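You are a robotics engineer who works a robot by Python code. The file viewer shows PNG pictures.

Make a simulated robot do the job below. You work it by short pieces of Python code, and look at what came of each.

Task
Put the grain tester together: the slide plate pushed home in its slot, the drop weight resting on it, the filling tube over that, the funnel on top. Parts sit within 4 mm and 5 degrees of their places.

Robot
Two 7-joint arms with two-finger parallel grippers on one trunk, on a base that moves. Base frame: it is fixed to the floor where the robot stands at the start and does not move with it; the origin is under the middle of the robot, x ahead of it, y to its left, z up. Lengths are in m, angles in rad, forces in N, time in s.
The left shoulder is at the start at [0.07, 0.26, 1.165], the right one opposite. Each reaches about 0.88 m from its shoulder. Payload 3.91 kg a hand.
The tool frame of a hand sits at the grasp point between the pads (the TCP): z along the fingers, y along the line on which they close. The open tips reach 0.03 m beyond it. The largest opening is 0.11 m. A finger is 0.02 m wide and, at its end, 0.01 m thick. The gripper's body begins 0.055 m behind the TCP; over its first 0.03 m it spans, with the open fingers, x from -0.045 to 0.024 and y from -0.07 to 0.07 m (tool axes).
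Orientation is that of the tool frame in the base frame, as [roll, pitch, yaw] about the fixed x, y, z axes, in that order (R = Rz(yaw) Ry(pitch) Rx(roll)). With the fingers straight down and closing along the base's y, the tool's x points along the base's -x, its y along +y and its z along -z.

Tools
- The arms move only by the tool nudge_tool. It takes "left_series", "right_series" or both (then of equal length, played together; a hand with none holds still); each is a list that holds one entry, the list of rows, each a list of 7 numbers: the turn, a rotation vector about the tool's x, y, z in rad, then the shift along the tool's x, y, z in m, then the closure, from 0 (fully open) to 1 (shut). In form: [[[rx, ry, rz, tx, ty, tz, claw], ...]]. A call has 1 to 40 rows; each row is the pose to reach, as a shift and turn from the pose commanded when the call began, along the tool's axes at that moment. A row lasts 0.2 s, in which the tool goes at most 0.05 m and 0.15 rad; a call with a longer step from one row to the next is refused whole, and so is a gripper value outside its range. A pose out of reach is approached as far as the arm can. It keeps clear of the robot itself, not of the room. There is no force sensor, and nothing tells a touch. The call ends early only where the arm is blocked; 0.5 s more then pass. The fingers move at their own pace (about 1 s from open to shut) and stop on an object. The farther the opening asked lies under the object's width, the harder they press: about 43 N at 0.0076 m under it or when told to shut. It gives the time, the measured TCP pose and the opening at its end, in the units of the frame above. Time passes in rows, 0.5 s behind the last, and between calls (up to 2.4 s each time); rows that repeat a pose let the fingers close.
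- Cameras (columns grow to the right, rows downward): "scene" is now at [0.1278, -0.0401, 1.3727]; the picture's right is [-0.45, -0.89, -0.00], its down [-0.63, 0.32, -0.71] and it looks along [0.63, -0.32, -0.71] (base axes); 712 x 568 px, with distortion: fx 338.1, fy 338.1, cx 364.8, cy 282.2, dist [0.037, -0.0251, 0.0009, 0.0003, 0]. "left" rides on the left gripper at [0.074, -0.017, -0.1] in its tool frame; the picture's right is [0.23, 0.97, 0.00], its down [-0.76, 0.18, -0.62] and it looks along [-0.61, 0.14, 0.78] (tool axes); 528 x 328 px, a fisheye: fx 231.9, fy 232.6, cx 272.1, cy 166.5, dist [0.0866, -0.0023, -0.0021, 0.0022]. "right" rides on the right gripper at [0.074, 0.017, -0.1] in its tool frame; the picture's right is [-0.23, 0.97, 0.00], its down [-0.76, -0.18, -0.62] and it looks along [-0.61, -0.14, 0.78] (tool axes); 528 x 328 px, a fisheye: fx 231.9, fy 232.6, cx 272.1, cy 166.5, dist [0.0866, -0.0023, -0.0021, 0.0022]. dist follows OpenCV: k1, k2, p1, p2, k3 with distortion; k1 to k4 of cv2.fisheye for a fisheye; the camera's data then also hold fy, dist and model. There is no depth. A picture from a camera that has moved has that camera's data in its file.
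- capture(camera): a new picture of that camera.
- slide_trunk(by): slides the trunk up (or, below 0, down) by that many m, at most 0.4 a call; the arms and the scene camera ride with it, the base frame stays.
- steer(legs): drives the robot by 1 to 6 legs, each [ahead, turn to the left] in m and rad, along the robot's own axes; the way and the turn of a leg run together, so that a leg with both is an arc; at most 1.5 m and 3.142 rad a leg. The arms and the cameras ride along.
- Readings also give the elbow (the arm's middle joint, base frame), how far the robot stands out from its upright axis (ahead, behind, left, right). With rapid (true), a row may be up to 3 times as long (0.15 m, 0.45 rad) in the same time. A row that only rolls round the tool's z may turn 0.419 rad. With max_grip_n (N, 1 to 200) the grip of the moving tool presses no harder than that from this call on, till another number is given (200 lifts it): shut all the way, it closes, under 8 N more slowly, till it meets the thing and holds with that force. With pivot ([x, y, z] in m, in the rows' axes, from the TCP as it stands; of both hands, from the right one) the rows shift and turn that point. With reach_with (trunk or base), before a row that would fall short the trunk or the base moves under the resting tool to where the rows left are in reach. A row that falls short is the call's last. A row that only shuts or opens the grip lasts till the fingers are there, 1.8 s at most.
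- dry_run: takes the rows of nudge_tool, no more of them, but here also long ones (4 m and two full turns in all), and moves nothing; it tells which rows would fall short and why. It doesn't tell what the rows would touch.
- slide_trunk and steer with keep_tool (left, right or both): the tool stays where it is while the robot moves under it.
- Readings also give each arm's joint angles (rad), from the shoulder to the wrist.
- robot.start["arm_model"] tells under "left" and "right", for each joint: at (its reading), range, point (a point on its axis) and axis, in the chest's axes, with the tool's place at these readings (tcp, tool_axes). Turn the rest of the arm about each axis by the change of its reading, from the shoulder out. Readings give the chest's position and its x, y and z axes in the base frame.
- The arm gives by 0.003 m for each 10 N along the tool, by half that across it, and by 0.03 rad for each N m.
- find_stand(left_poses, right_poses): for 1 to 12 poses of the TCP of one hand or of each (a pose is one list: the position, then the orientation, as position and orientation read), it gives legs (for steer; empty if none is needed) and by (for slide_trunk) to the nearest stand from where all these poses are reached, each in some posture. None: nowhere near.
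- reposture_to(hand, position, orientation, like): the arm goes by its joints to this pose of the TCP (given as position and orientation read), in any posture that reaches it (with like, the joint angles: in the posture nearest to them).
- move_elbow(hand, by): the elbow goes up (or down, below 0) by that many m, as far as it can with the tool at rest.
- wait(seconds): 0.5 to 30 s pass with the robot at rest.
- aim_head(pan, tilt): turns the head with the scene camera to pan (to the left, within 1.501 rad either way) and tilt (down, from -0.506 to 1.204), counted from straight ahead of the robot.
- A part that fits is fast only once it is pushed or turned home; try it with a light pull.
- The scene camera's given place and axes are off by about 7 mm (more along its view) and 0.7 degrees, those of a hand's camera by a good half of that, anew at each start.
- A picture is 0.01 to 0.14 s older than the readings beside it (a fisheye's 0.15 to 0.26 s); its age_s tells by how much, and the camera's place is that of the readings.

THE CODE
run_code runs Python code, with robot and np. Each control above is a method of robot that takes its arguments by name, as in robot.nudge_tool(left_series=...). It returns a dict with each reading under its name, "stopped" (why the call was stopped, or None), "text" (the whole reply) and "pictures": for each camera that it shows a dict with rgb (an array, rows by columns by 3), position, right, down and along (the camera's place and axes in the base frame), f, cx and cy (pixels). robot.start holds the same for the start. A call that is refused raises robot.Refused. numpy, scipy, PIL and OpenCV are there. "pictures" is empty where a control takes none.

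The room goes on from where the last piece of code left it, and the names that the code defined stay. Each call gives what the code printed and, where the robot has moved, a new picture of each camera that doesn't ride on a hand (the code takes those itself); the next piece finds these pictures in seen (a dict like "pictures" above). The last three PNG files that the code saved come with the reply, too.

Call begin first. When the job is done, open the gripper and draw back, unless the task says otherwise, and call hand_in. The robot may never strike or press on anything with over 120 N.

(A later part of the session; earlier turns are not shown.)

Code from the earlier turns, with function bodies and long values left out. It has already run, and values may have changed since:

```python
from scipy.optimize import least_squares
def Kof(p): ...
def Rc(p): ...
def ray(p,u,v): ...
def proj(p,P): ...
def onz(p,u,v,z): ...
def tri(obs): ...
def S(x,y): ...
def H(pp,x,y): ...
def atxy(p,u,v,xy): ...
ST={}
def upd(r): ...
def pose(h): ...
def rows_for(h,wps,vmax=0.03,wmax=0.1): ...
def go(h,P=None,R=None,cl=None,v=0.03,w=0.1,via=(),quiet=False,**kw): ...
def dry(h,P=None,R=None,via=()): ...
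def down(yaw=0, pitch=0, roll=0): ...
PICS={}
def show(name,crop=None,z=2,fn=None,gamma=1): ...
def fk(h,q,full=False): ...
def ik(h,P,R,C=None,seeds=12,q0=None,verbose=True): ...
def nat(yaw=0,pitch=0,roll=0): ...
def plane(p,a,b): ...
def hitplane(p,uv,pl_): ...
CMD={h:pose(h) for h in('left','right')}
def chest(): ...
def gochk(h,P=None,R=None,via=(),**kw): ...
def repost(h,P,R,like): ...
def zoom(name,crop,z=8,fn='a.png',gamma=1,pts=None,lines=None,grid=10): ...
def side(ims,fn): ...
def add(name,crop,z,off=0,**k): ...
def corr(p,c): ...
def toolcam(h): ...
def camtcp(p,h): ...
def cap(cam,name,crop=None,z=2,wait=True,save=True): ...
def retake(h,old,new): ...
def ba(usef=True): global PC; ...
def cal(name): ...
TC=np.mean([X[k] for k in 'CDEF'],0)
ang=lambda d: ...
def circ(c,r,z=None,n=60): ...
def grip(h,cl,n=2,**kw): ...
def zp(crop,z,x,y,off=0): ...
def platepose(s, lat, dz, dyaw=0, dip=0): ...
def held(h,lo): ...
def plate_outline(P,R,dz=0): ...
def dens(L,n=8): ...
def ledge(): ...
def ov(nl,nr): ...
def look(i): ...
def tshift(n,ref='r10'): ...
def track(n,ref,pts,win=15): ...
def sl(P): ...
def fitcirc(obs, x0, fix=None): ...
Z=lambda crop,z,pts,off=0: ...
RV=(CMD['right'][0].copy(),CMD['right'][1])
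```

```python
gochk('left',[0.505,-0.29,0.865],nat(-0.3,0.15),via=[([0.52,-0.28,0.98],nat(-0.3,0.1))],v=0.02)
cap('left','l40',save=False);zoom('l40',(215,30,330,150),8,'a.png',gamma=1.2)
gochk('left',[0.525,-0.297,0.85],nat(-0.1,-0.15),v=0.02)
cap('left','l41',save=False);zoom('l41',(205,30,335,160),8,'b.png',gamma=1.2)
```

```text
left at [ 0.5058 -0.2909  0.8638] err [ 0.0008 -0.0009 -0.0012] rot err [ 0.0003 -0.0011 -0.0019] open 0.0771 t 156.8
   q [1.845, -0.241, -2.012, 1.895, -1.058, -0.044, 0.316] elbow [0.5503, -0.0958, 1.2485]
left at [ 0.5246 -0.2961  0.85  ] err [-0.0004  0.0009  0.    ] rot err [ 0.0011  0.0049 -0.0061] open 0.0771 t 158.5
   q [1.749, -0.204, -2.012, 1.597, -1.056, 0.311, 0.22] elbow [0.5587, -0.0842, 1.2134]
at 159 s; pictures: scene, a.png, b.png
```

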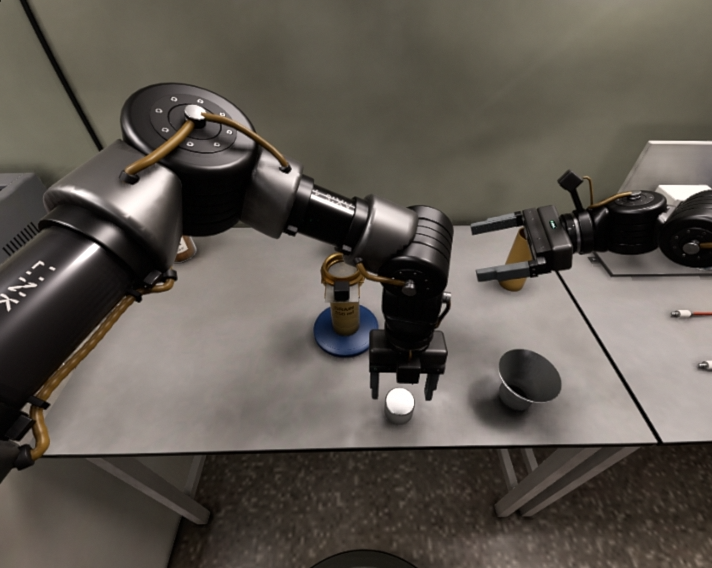

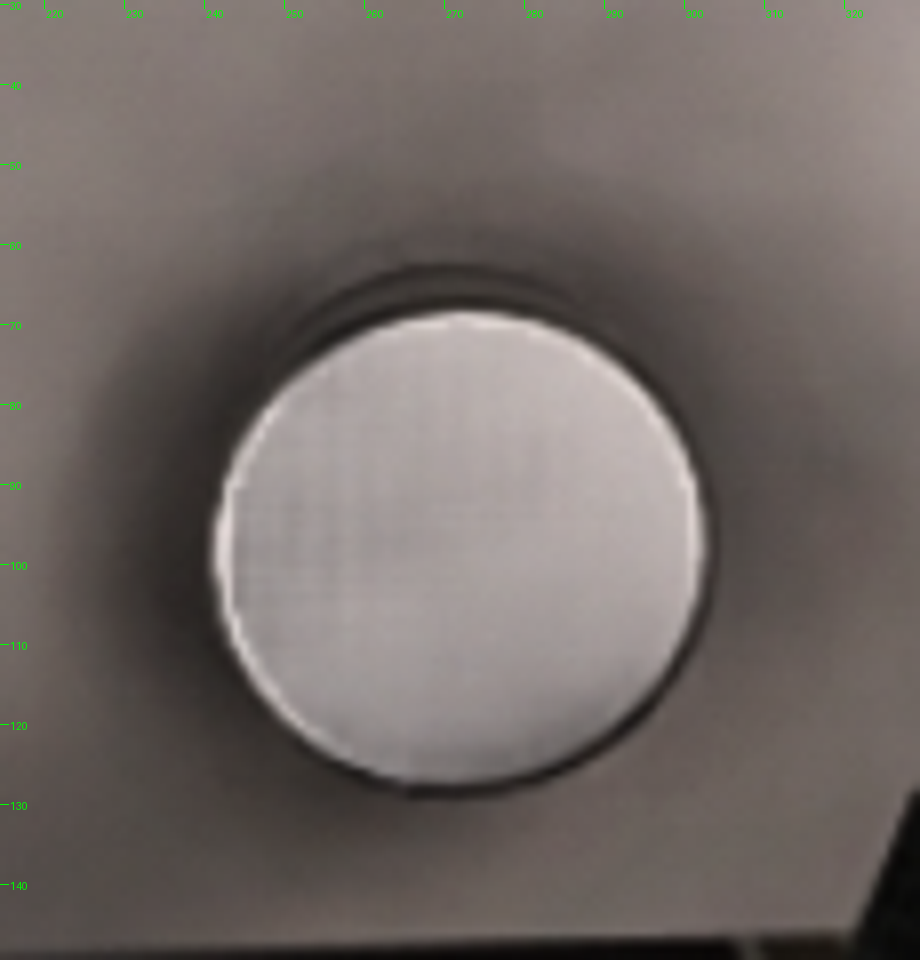

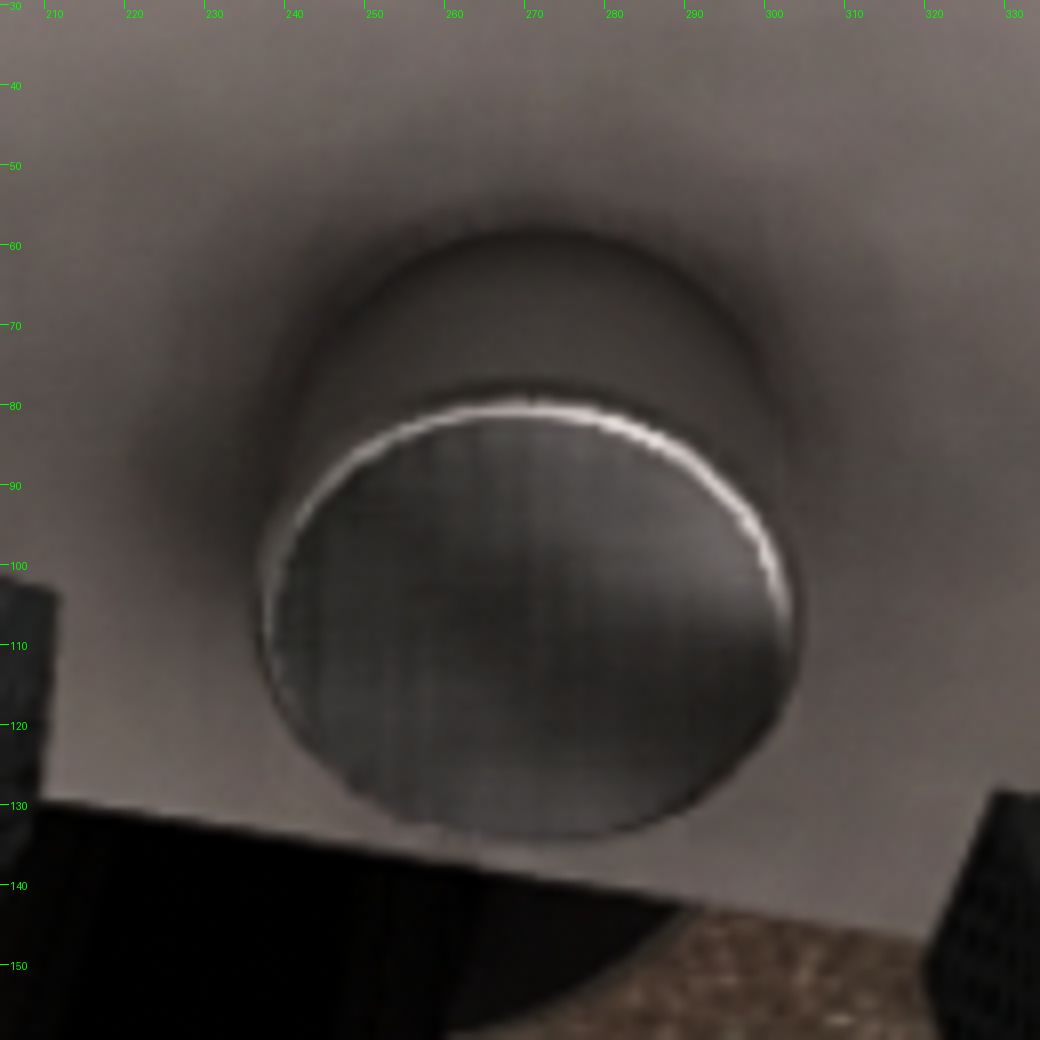

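```python
w=fitcirc([(cal('l40'),Z((215,30),8,[(211,550),(460,305),(712,545),(460,792),(280,385),(635,370),(645,715),(280,720)])),
 (cal('l41'),Z((205,30),8,[(258,600),(520,393),(802,610),(540,842),(345,455),(715,455),(735,765),(340,780)]))],[.517,-.297,.79,.024])
wb=fitcirc([(cal('l41'),Z((205,30),8,[(540,228),(360,305),(715,305)])),(cal('l40'),Z((215,30),8,[(445,262)]))],[.517,-.297,.757,.024],fix={0:w[0],1:w[1],3:w[3]})
ims=[]
for n in('l5b','l6b','l18'):
    q=cal(n);c_=proj(q,[[w[0],w[1],0.775]])[0].astype(int)
    ims.append(zoom(n,(c_[0]-32,c_[1]-35,min(528,c_[0]+32),c_[1]+35),7,None,pts=proj(q,np.vstack([circ(w,w[3],n=24),circ(w,w[3],0.7575,n=24)]))))
side(ims,'a.png')
```

```text
[ 0.5177 -0.2953  0.7922  0.0253] rms 0.42
[ 0.5177 -0.2953  0.7534  0.0253] rms 0.46
at 159 s; pictures: a.png
```

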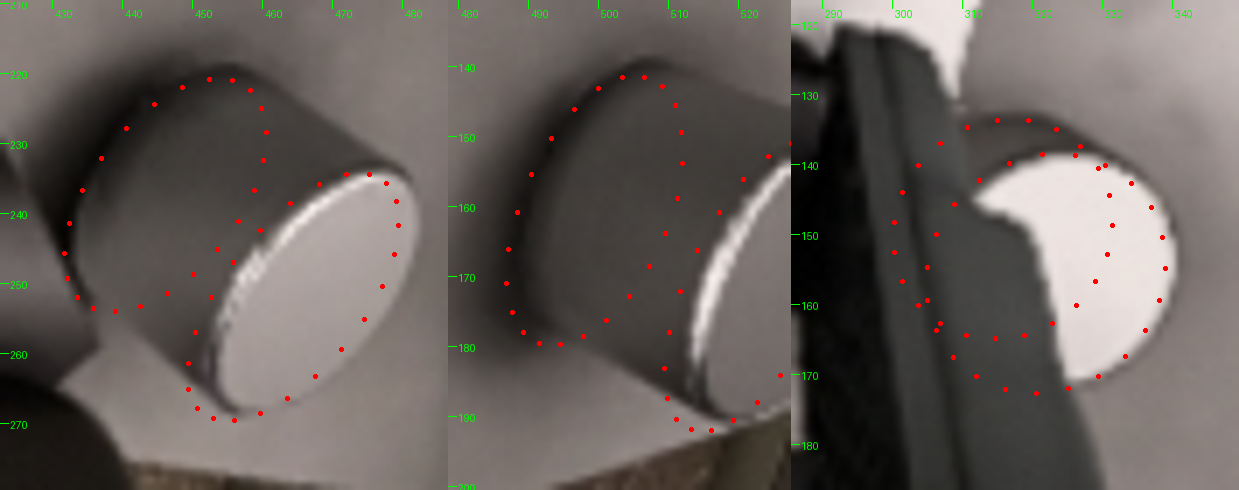

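```python
w=fitcirc([(cal('l40'),Z((215,30),8,[(211,550),(460,305),(712,545),(460,792),(280,385),(635,370),(645,715),(280,720)])),
 (cal('l41'),Z((205,30),8,[(258,600),(520,393),(802,610),(540,842),(345,455),(715,455),(735,765),(340,780)])),
 (cal('l5b'),Z((423,210),7,[(419,225),(372,340),(240,413),(212,375),(300,212),(385,170)])),
 (cal('l6b'),Z((479,129),7,[(692,350),(730,225),(780,168)],448))],[.517,-.297,.79,.024])
Rw=nat(-0.15,0)
Pw=np.array([w[0],w[1],w[2]-0.0135+0.03])
gochk('left',Pw+[0,0,0.02],Rw,v=0.01)
gochk('left',Pw,Rw,v=0.005)
cap('left','l42',save=False);q=cal('l42');zoom('l42',(185,70,355,200),6,'a.png',pts=proj(q,circ(w,w[3],n=24)))
```

```text
[ 0.5192 -0.2953  0.7952  0.0249] rms 0.74
left at [ 0.5181 -0.2952  0.8331] err [-0.0011  0.0001  0.0014] rot err [-0.0001  0.0031  0.    ] open 0.0771 t 159.7
   q [1.74, -0.227, -2.04, 1.702, -1.045, 0.101, 0.283] elbow [0.5596, -0.0895, 1.212]
left at [ 0.5202 -0.2951  0.8117] err [0.001  0.0002 0.    ] rot err [0.0012 0.0039 0.002 ] open 0.0771 t 160.8
   q [1.698, -0.237, -2.07, 1.67, -1.033, 0.075, 0.262] elbow [0.5549, -0.0957, 1.1949]
at 161 s; pictures: scene, a.png
```

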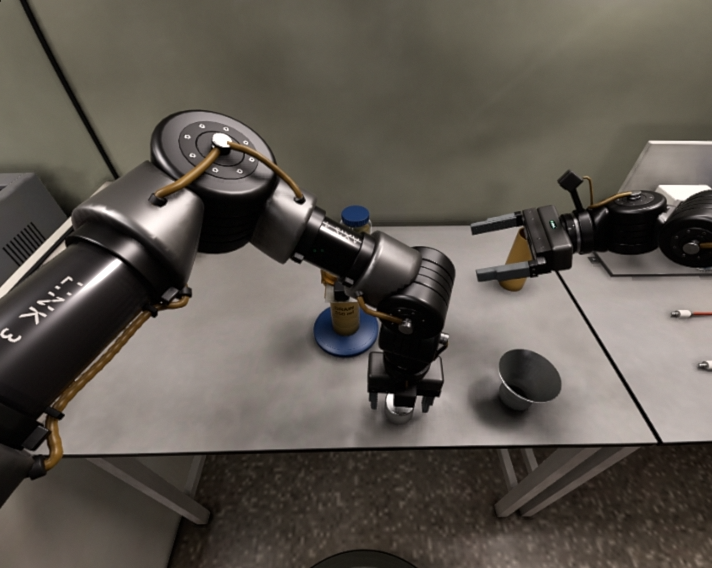

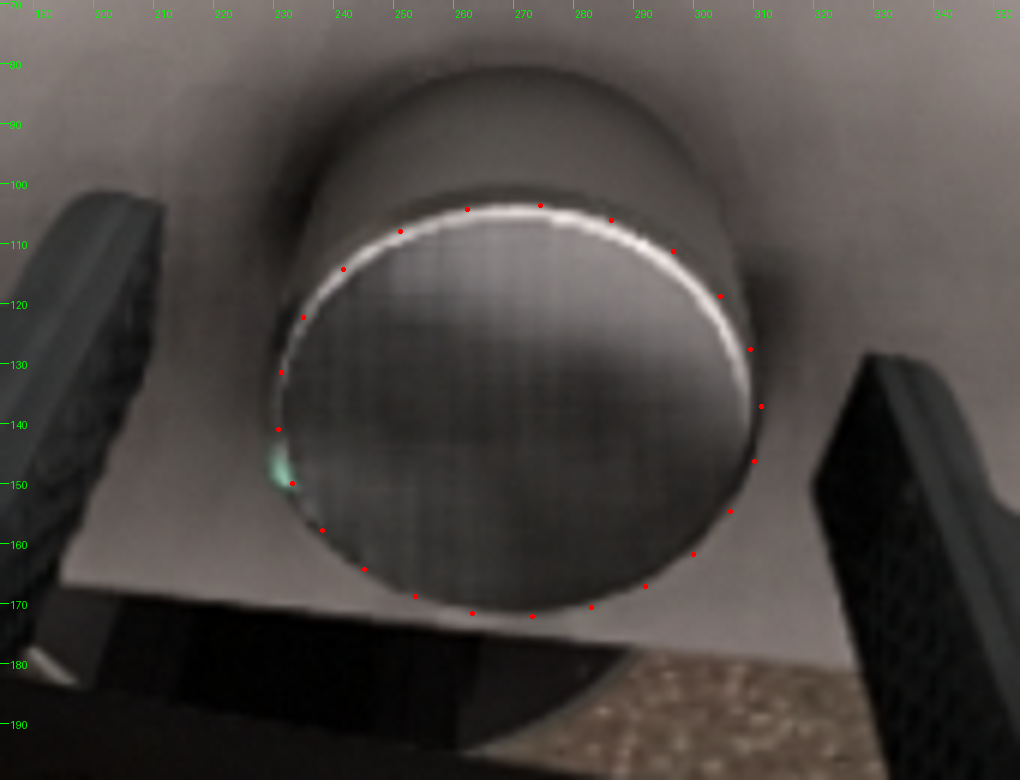

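```python
Pw=Pw-[0,0,0.002]
go('left',Pw,Rw)
grip('left',1.0,3)
cap('left','l43',save=False);zoom('l43',(185,70,355,200),6,'a.png')
go('left',Pw+[0,0,0.012],v=0.004)
upd(robot.wait(seconds=2))
go('left',Pw+[0.01,0.01,0.03],v=0.008)
cap('left','l44',save=False);zoom('l44',(185,70,355,200),6,'b.png')
print(camtcp(PICS['l43'],'left')[0],ST['left_opening'])
```

```text
left at [ 0.5204 -0.2948  0.8095] err [ 0.0012  0.0005 -0.0002] rot err [0.    0.004 0.   ] open 0.0771 t 161.8
left open 0.0499 [ 0.5202 -0.2952  0.8093] None
left at [ 0.5187 -0.2955  0.8222] err [-0.0005 -0.0002  0.0005] rot err [ 0.0012  0.0039 -0.    ] open 0.0499 t 164.6
left at [ 0.5279 -0.2821  0.8404] err [-0.0013  0.0032  0.0007] rot err [ 0.0012  0.0039 -0.    ] open 0.0499 t 167.5
[ 0.5189 -0.2951  0.8085] 0.0499
at 168 s; pictures: scene, a.png, b.png
```

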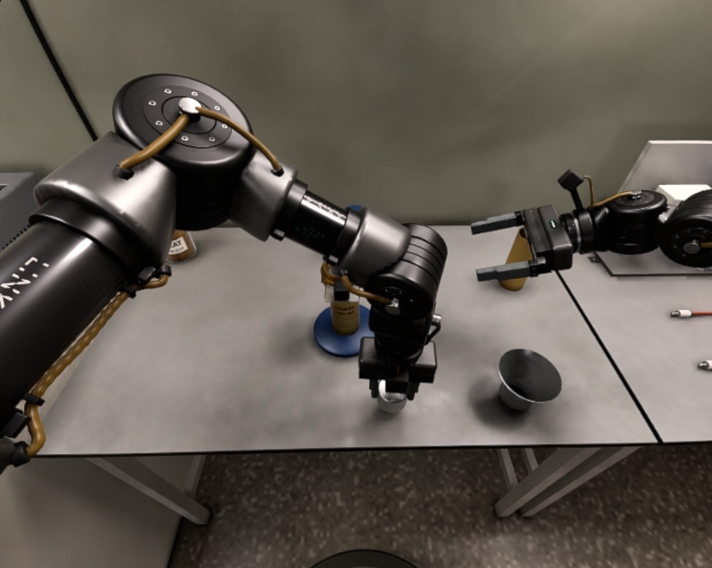

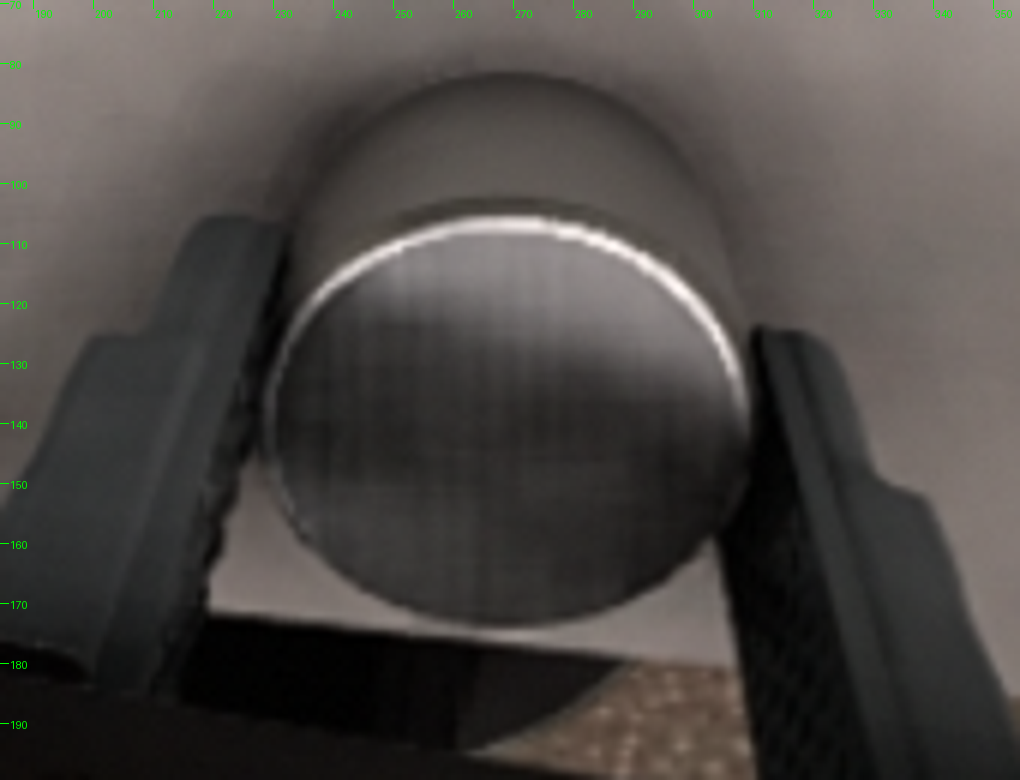

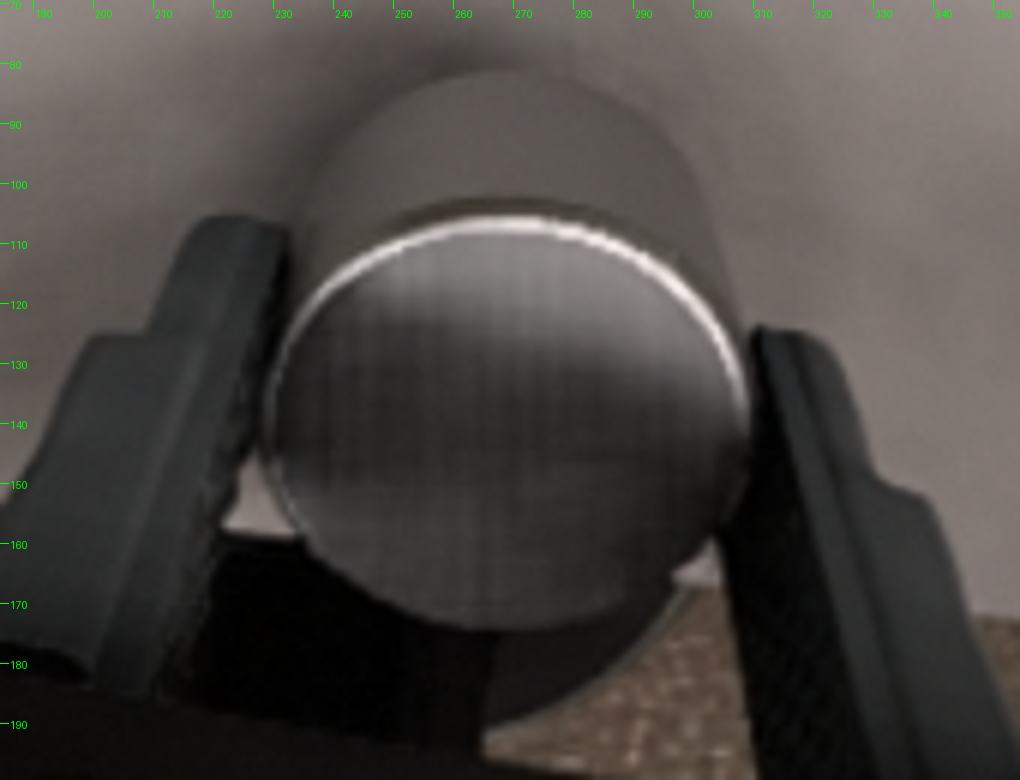

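```python
TC2=np.array([0.7046,-0.2087])
for Pi in([0.56,-0.27,0.92],[0.58,-0.26,1.03],[TC2[0],TC2[1],1.03]):
    gochk('left',Pi,Rw,v=0.012);held('left',0.045)
gochk('right',RV[0]+[0,0,0.005],RV[1],via=[([0.655,-0.37,0.94],nat(1.4,1.4))],v=0.02)
gochk('left',[TC2[0],TC2[1],1.011],Rw,v=0.005)
cap('left','l45',save=False);cap('right','r45',save=False)
Pc,Rr=camtcp(PICS['l45'],'left');print(Pc,(Rr*Rw.inv()).as_rotvec())
zoom('l45',(185,40,355,200),6,'a.png',pts=proj(cal('l45'),circ(TC2,0.033,0.953,n=36)))
zoom('r45',(205,0,365,100),7,'b.png',gamma=.8,pts=proj(cal('r45'),np.vstack([circ(TC2,0.033,0.953,n=24),circ(Pc,0.025,Pc[2]-0.0515,n=24)])))
```

```text
left at [ 0.559  -0.2688  0.922 ] err [-0.001   0.0012  0.002 ] rot err [ 0.0012  0.0039 -0.    ] open 0.0499 t 170.0
   q [1.92, -0.11, -1.96, 1.733, -1.096, 0.279, 0.208] elbow [0.557, -0.0455, 1.2782]
left at [ 0.5803 -0.2601  1.0288] err [ 0.0003 -0.0001 -0.0012] rot err [ 0.0012  0.0039 -0.    ] open 0.0499 t 172.4
   q [2.115, -0.051, -1.885, 1.677, -1.168, 0.508, 0.11] elbow [0.5309, -0.0257, 1.3514]
left at [ 0.7029 -0.2076  1.0324] err [-0.0017  0.0011  0.0024] rot err [-0.    -0.004  0.   ] open 0.0499 t 175.3
   q [2.096, -0.045, -2.14, 1.286, -1.143, 0.661, -0.311] elbow [0.5377, -0.0199, 1.34]
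right at [ 0.6581 -0.3105  0.9192] err [-0.0019 -0.0005 -0.0008] rot err [-0.0043 -0.0015 -0.0035] open 0.11 t 178.3
   q [1.4, 0.66, -2.07, 1.658, 0.354, 0.468, -1.847] elbow [0.4548, -0.7039, 1.0971]
left at [ 0.7024 -0.2077  1.0118] err [-0.0022  0.001   0.0008] rot err [-0.    -0.004  0.   ] open 0.0499 t 179.4
   q [2.063, -0.038, -2.138, 1.304, -1.129, 0.621, -0.293] elbow [0.5445, -0.0172, 1.3285]
[ 0.7022 -0.2067  1.0106] [-0.0006 -0.0021  0.0022]
at 180 s; pictures: scene, a.png, b.png
```

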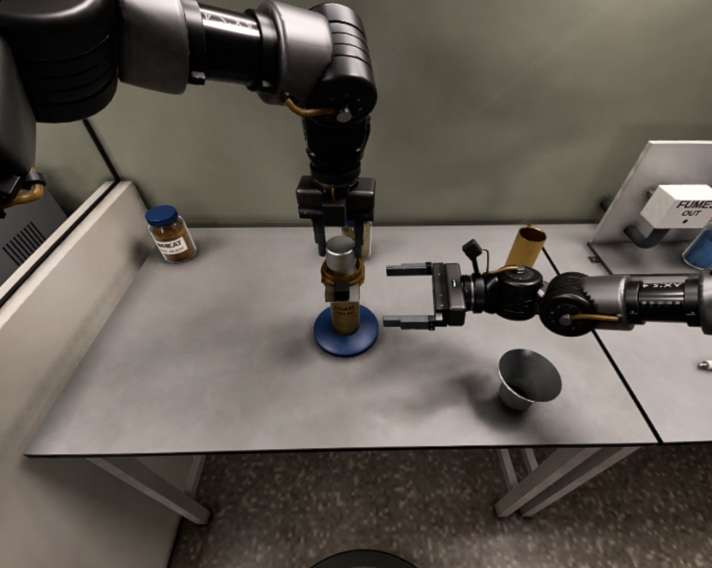

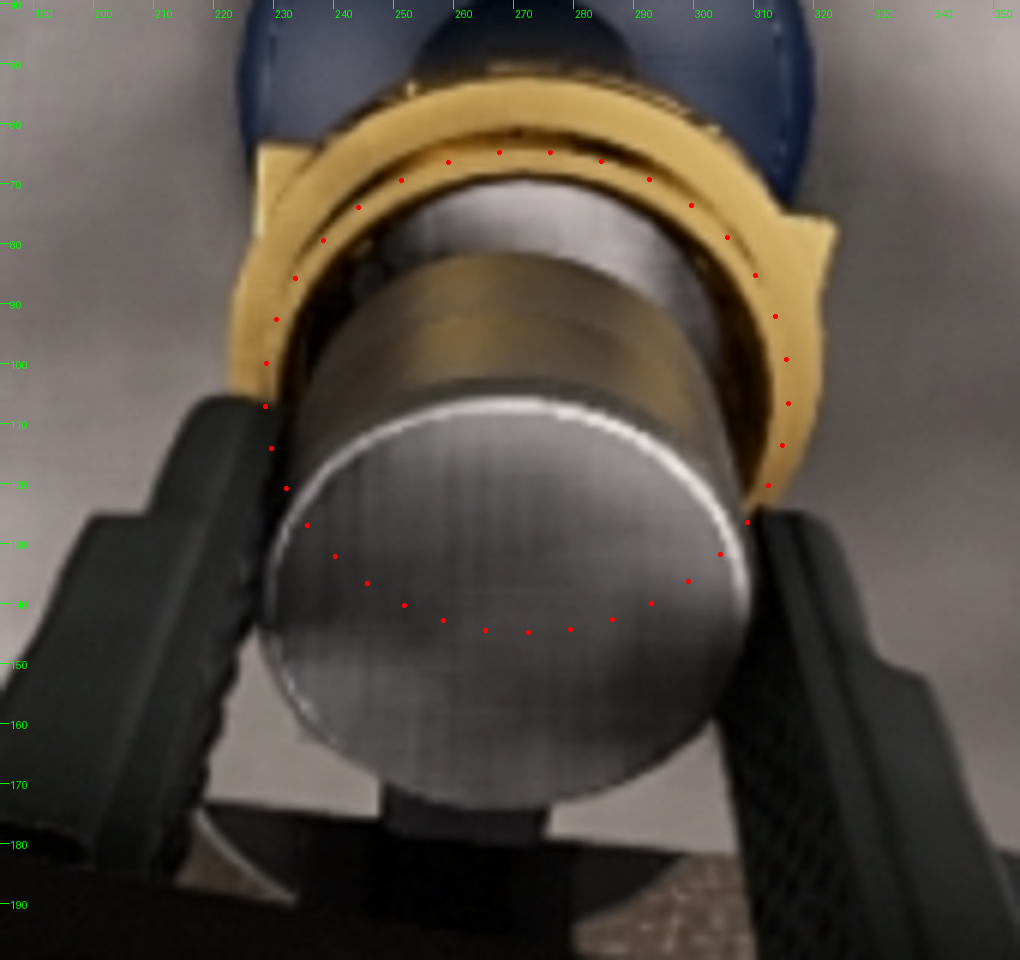

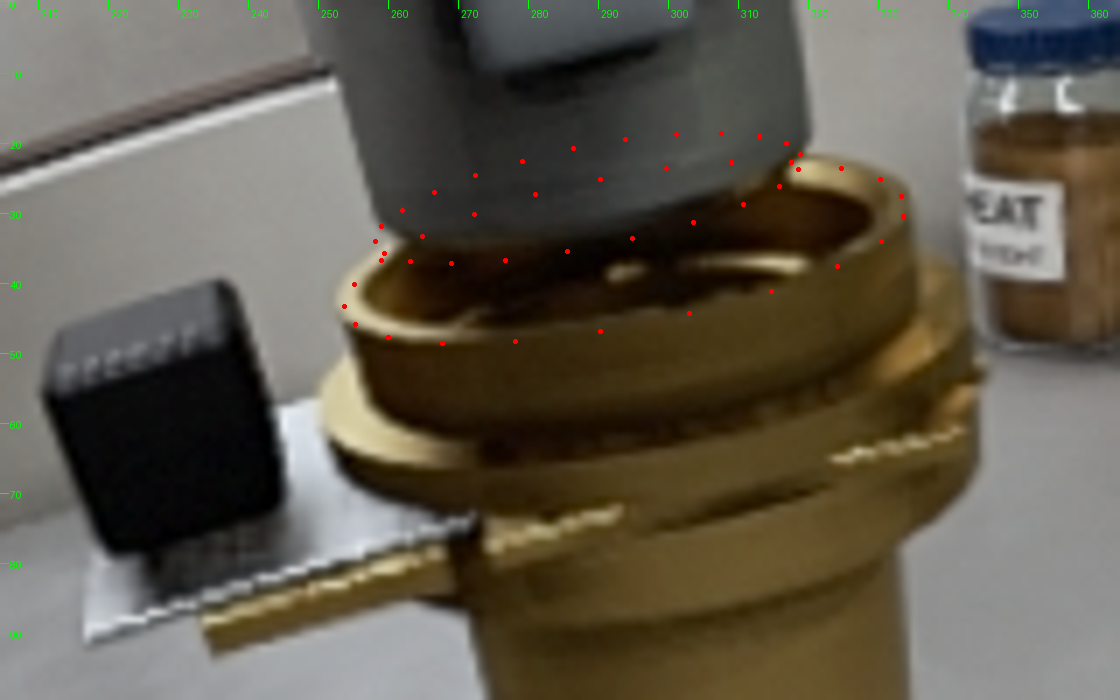

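```python
Pt=np.array([TC2[0]+0.002,TC2[1]-0.0015,1.011])
go('left',Pt,Rw,v=0.002)
Pt[2]=0.997
go('left',Pt,Rw,v=0.003)
def lookw(i):
    cap('left','l%d'%i,save=False);cap('right','r%d'%i,save=False,wait=False)
    Pc,Rr=camtcp(PICS['l%d'%i],'left');print(Pc,(Rr*Rw.inv()).as_rotvec())
    zoom('l%d'%i,(185,40,355,200),6,'a.png')
    zoom('r%d'%i,(205,0,365,100),7,'b.png',gamma=.8)
lookw(46)
```

```text
left at [ 0.7048 -0.2089  1.0109] err [-0.0018  0.0013 -0.0001] rot err [-0.    -0.004  0.   ] open 0.0499 t 181.1
left at [ 0.706  -0.2084  0.9979] err [-0.0006  0.0018  0.0009] rot err [-0.    -0.004  0.   ] open 0.0499 t 182.4
[ 0.7061 -0.2088  0.9982] [ 0.0015 -0.0018  0.002 ]
at 183 s; pictures: scene, a.png, b.png
```

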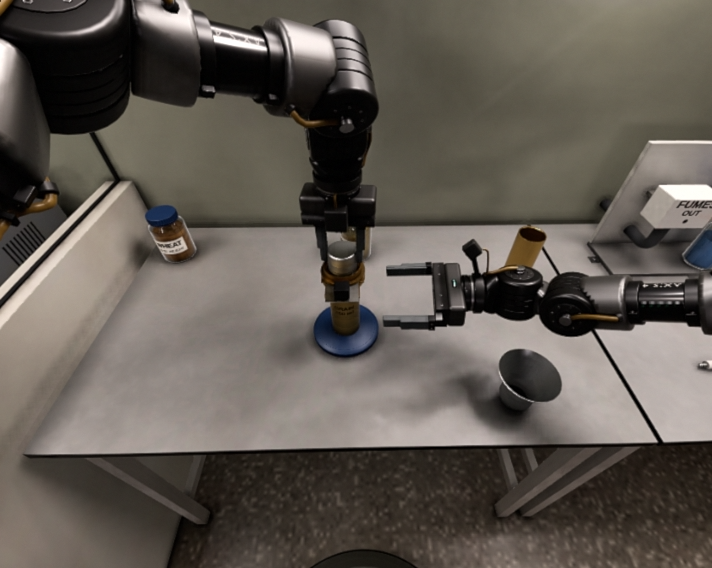

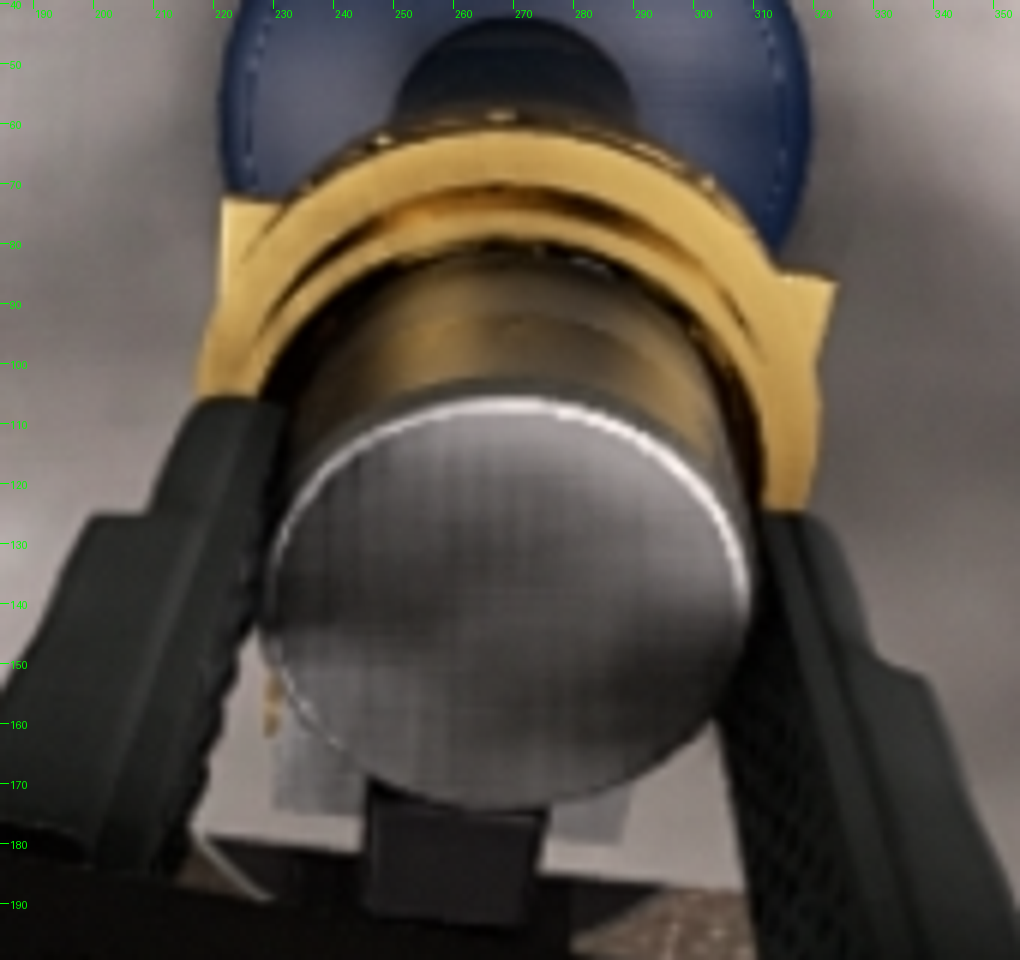

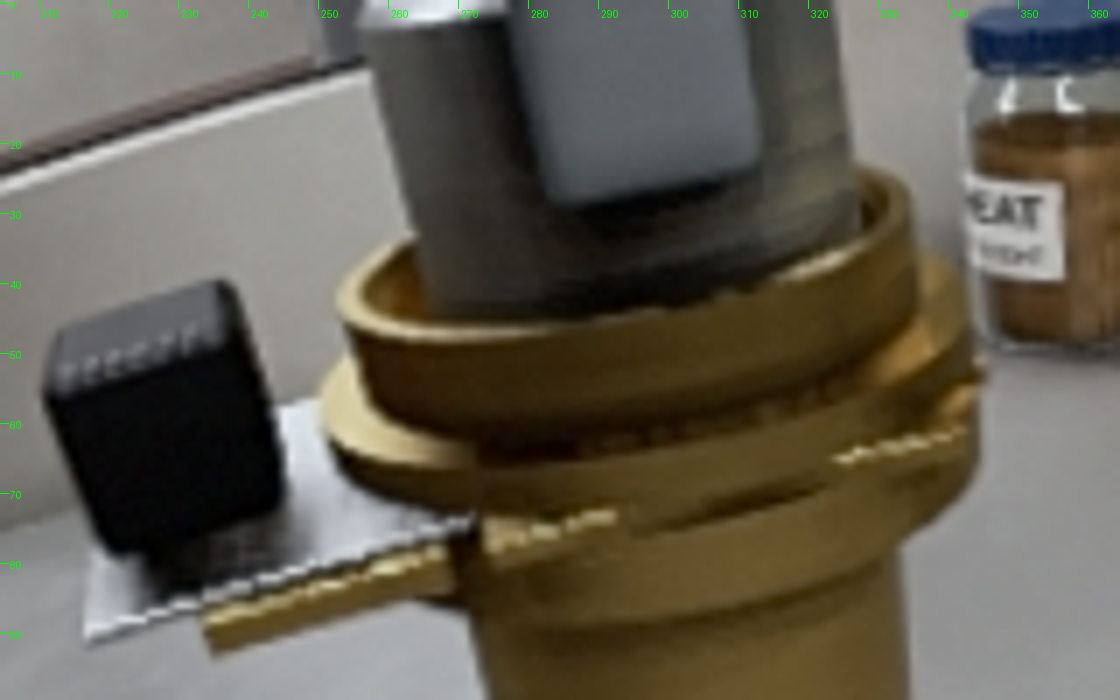

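```python
Pt+=[-0.0022,0.0004,-0.001]
go('left',Pt,Rw,v=0.001)
lookw(47)
```

```text
left at [ 0.7048 -0.2082  0.9964] err [0.0004 0.0016 0.0004] rot err [-0.0003 -0.006   0.    ] open 0.0499 t 183.8
[ 0.7049 -0.207   0.9967] [ 0.0004 -0.0022 -0.0001]
at 184 s; pictures: scene, a.png, b.png
```

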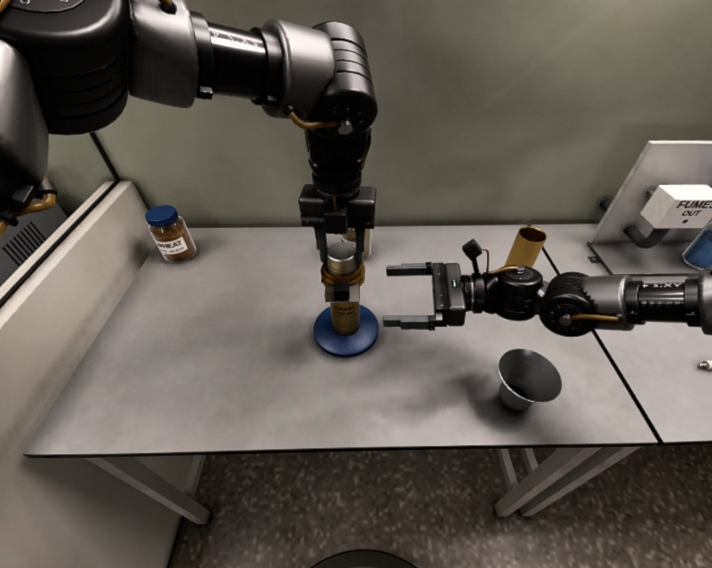

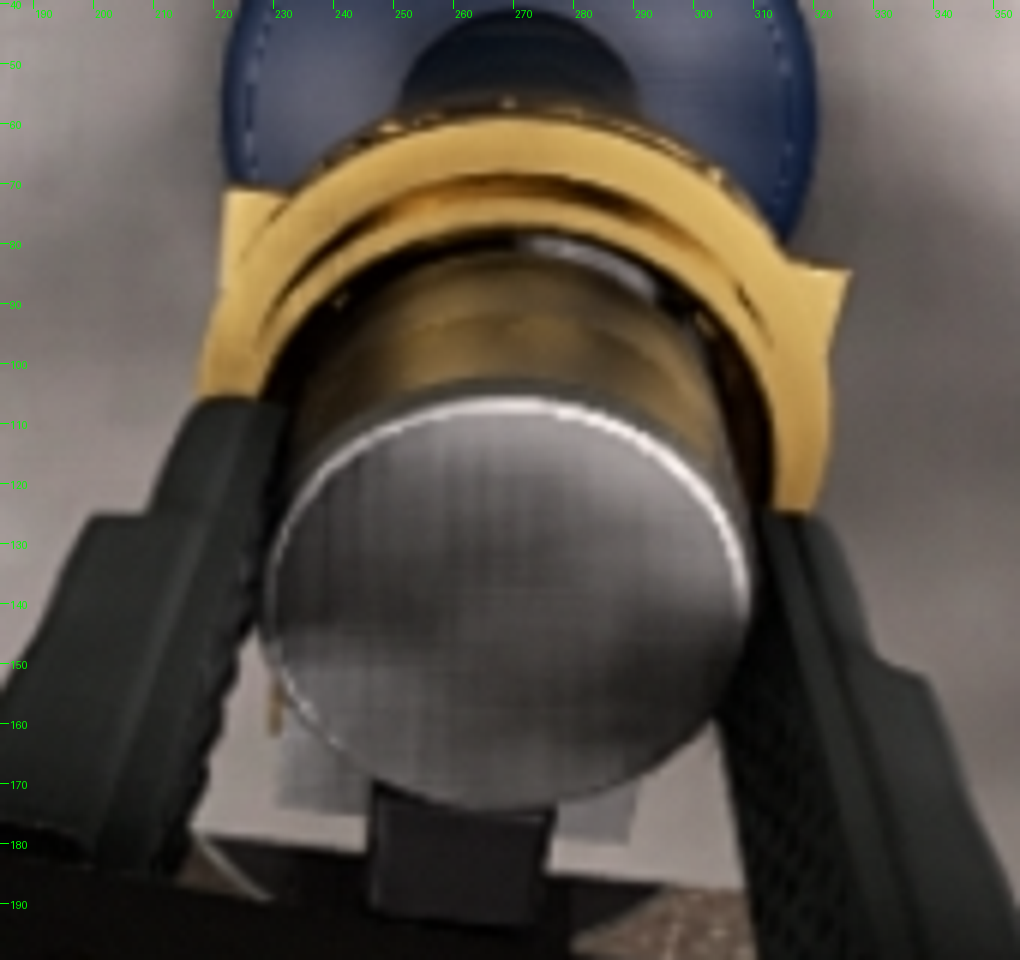

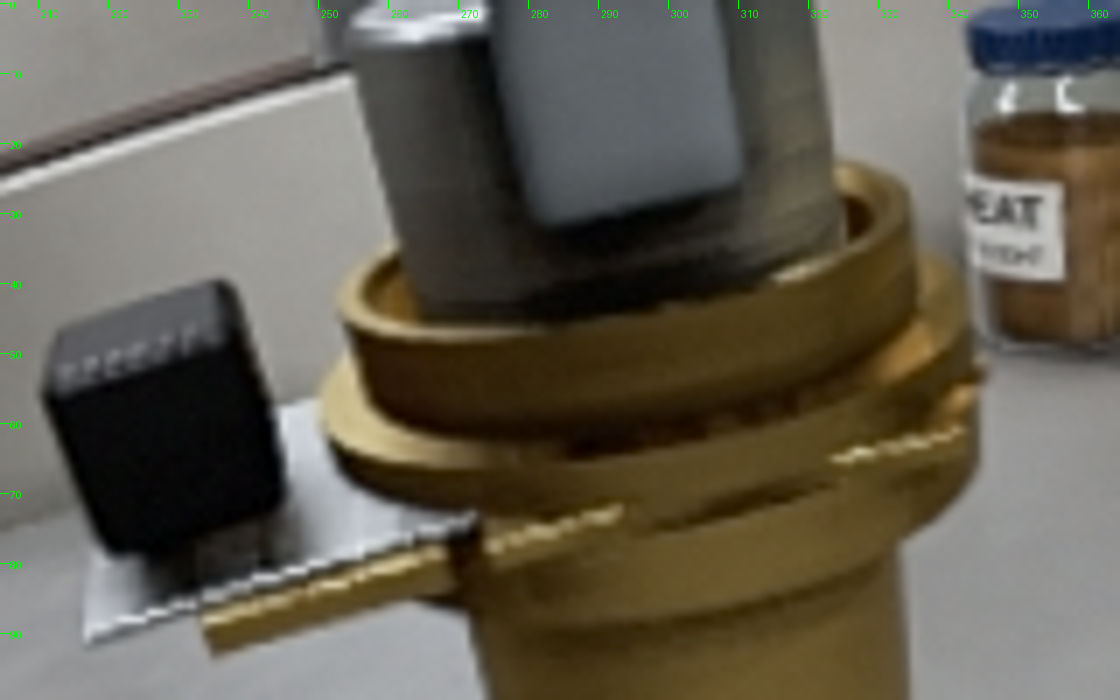

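```python
Pt+=[-0.0005,-0.0003,0]
for i,z in enumerate([0.991,0.988,0.986,0.9848]):
    Pt[2]=z
    go('left',Pt,Rw,v=0.0012,quiet=True)
    lookw(48+i)
    print('   rails in left cam',track('l%d'%(48+i),'l47',[[222,72],[326,85]]).tolist(),'weight corner in right',track('r%d'%(48+i),'r47',[[283,32],[256,4]]).tolist())
```

```text
[ 0.7027 -0.21    0.9896] [ 0.0006 -0.0009 -0.0003]
   rails in left cam [[-2.57, 0.1], [0.23, 0.34]] weight corner in right [[0.05, 8.09], [-0.1, 6.75]]
[ 0.7038 -0.2098  0.9888] [ 0.0001 -0.0021  0.0015]
   rails in left cam [[-2.19, 1.19], [1.95, 1.63]] weight corner in right [[0.41, 11.19], [-4.02, 9.43]]
[ 0.7046 -0.209   0.9854] [-0.0002 -0.0019  0.    ]
   rails in left cam [[-3.11, 2.62], [2.14, 3.36]] weight corner in right [[2.59, 14.58], [0.68, -12.02]]
[ 0.7047 -0.209   0.9853] [-0.0001 -0.0006  0.0001]
   rails in left cam [[-3.24, 2.65], [2.21, 3.34]] weight corner in right [[2.85, 14.68], [2.07, -12.46]]
at 190 s; pictures: scene, a.png, b.png
```

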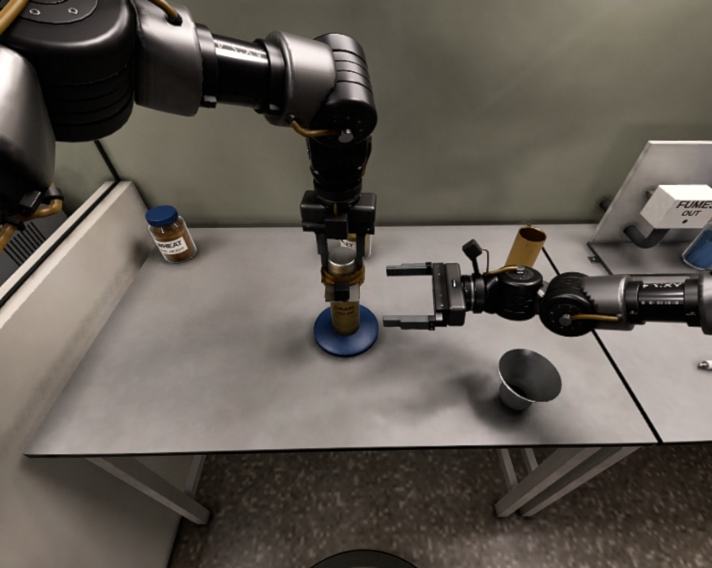

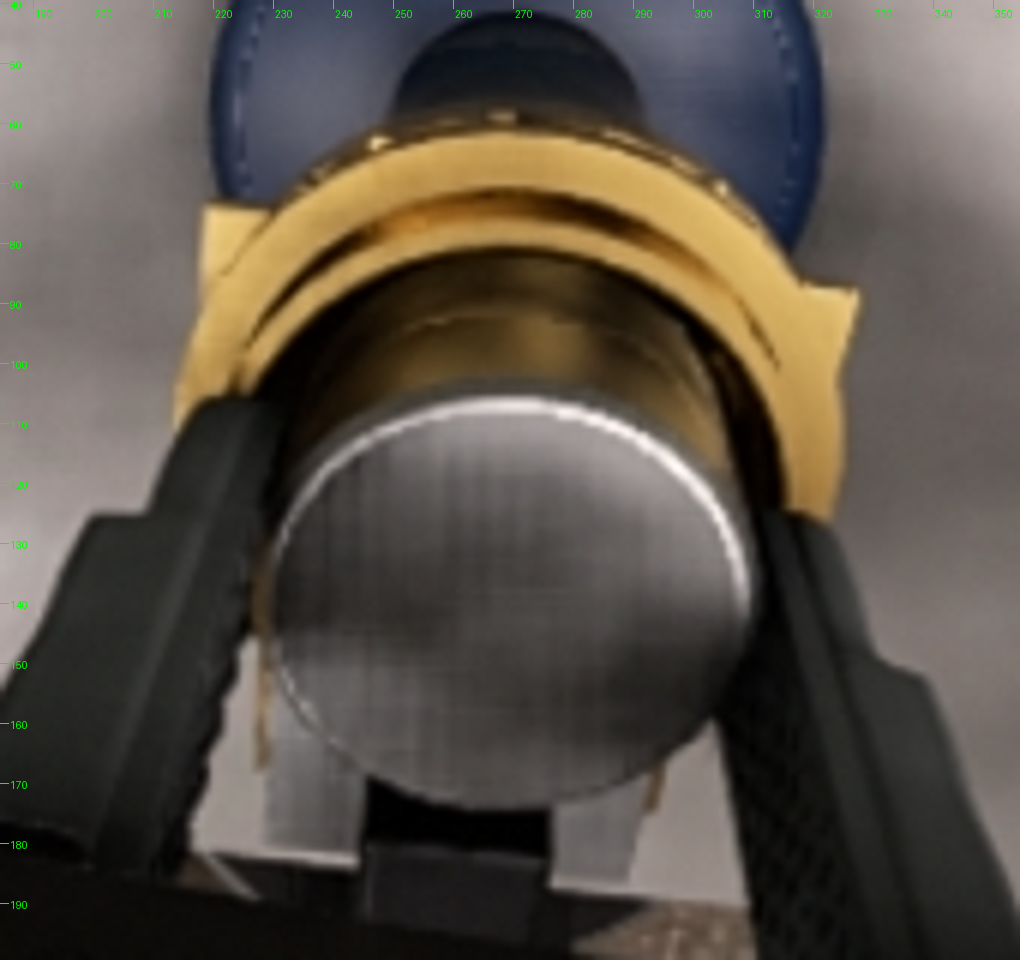

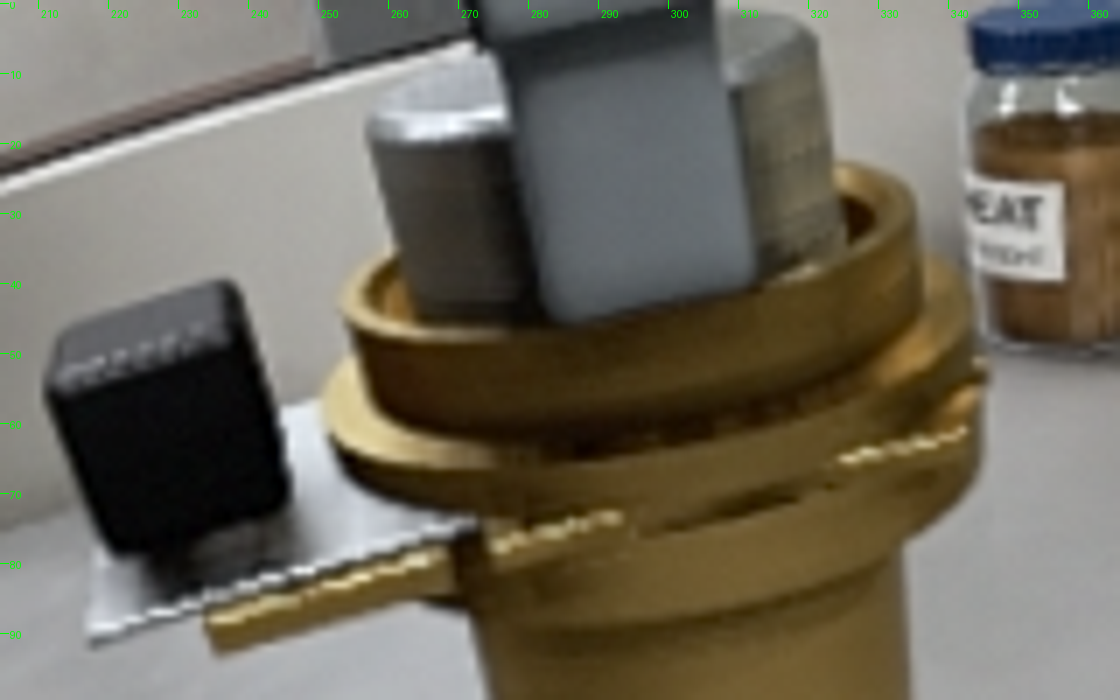

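```python
Pt[2]=0.9858
go('left',Pt,Rw,quiet=True)
grip('left',0.35,3)
go('left',Pt+[0,0,0.05],Rw,v=0.008)
gochk('left',[0.675,-0.2,1.04],nat(-0.1,0.3),v=0.015)
lookw(52)
zoom('l52',(205,0,365,150),6,'a.png')
```

```text
left open 0.071 [ 0.7043 -0.2094  0.9858] None
left at [ 0.704  -0.21    1.0373] err [0.0001 0.0001 0.0015] rot err [ 0.0003 -0.0021  0.    ] open 0.071 t 193.0
left at [ 0.6744 -0.1995  1.042 ] err [-0.0006  0.0005  0.002 ] rot err [-0.     -0.004  -0.0039] open 0.071 t 194.3
   q [2.164, 0.079, -2.016, 1.721, -1.108, 0.225, 0.042] elbow [0.528, 0.0271, 1.367]
[ 0.6746 -0.2     1.0427] [-0.0386 -0.3001  0.0475]
at 195 s; pictures: scene, b.png, a.png
```

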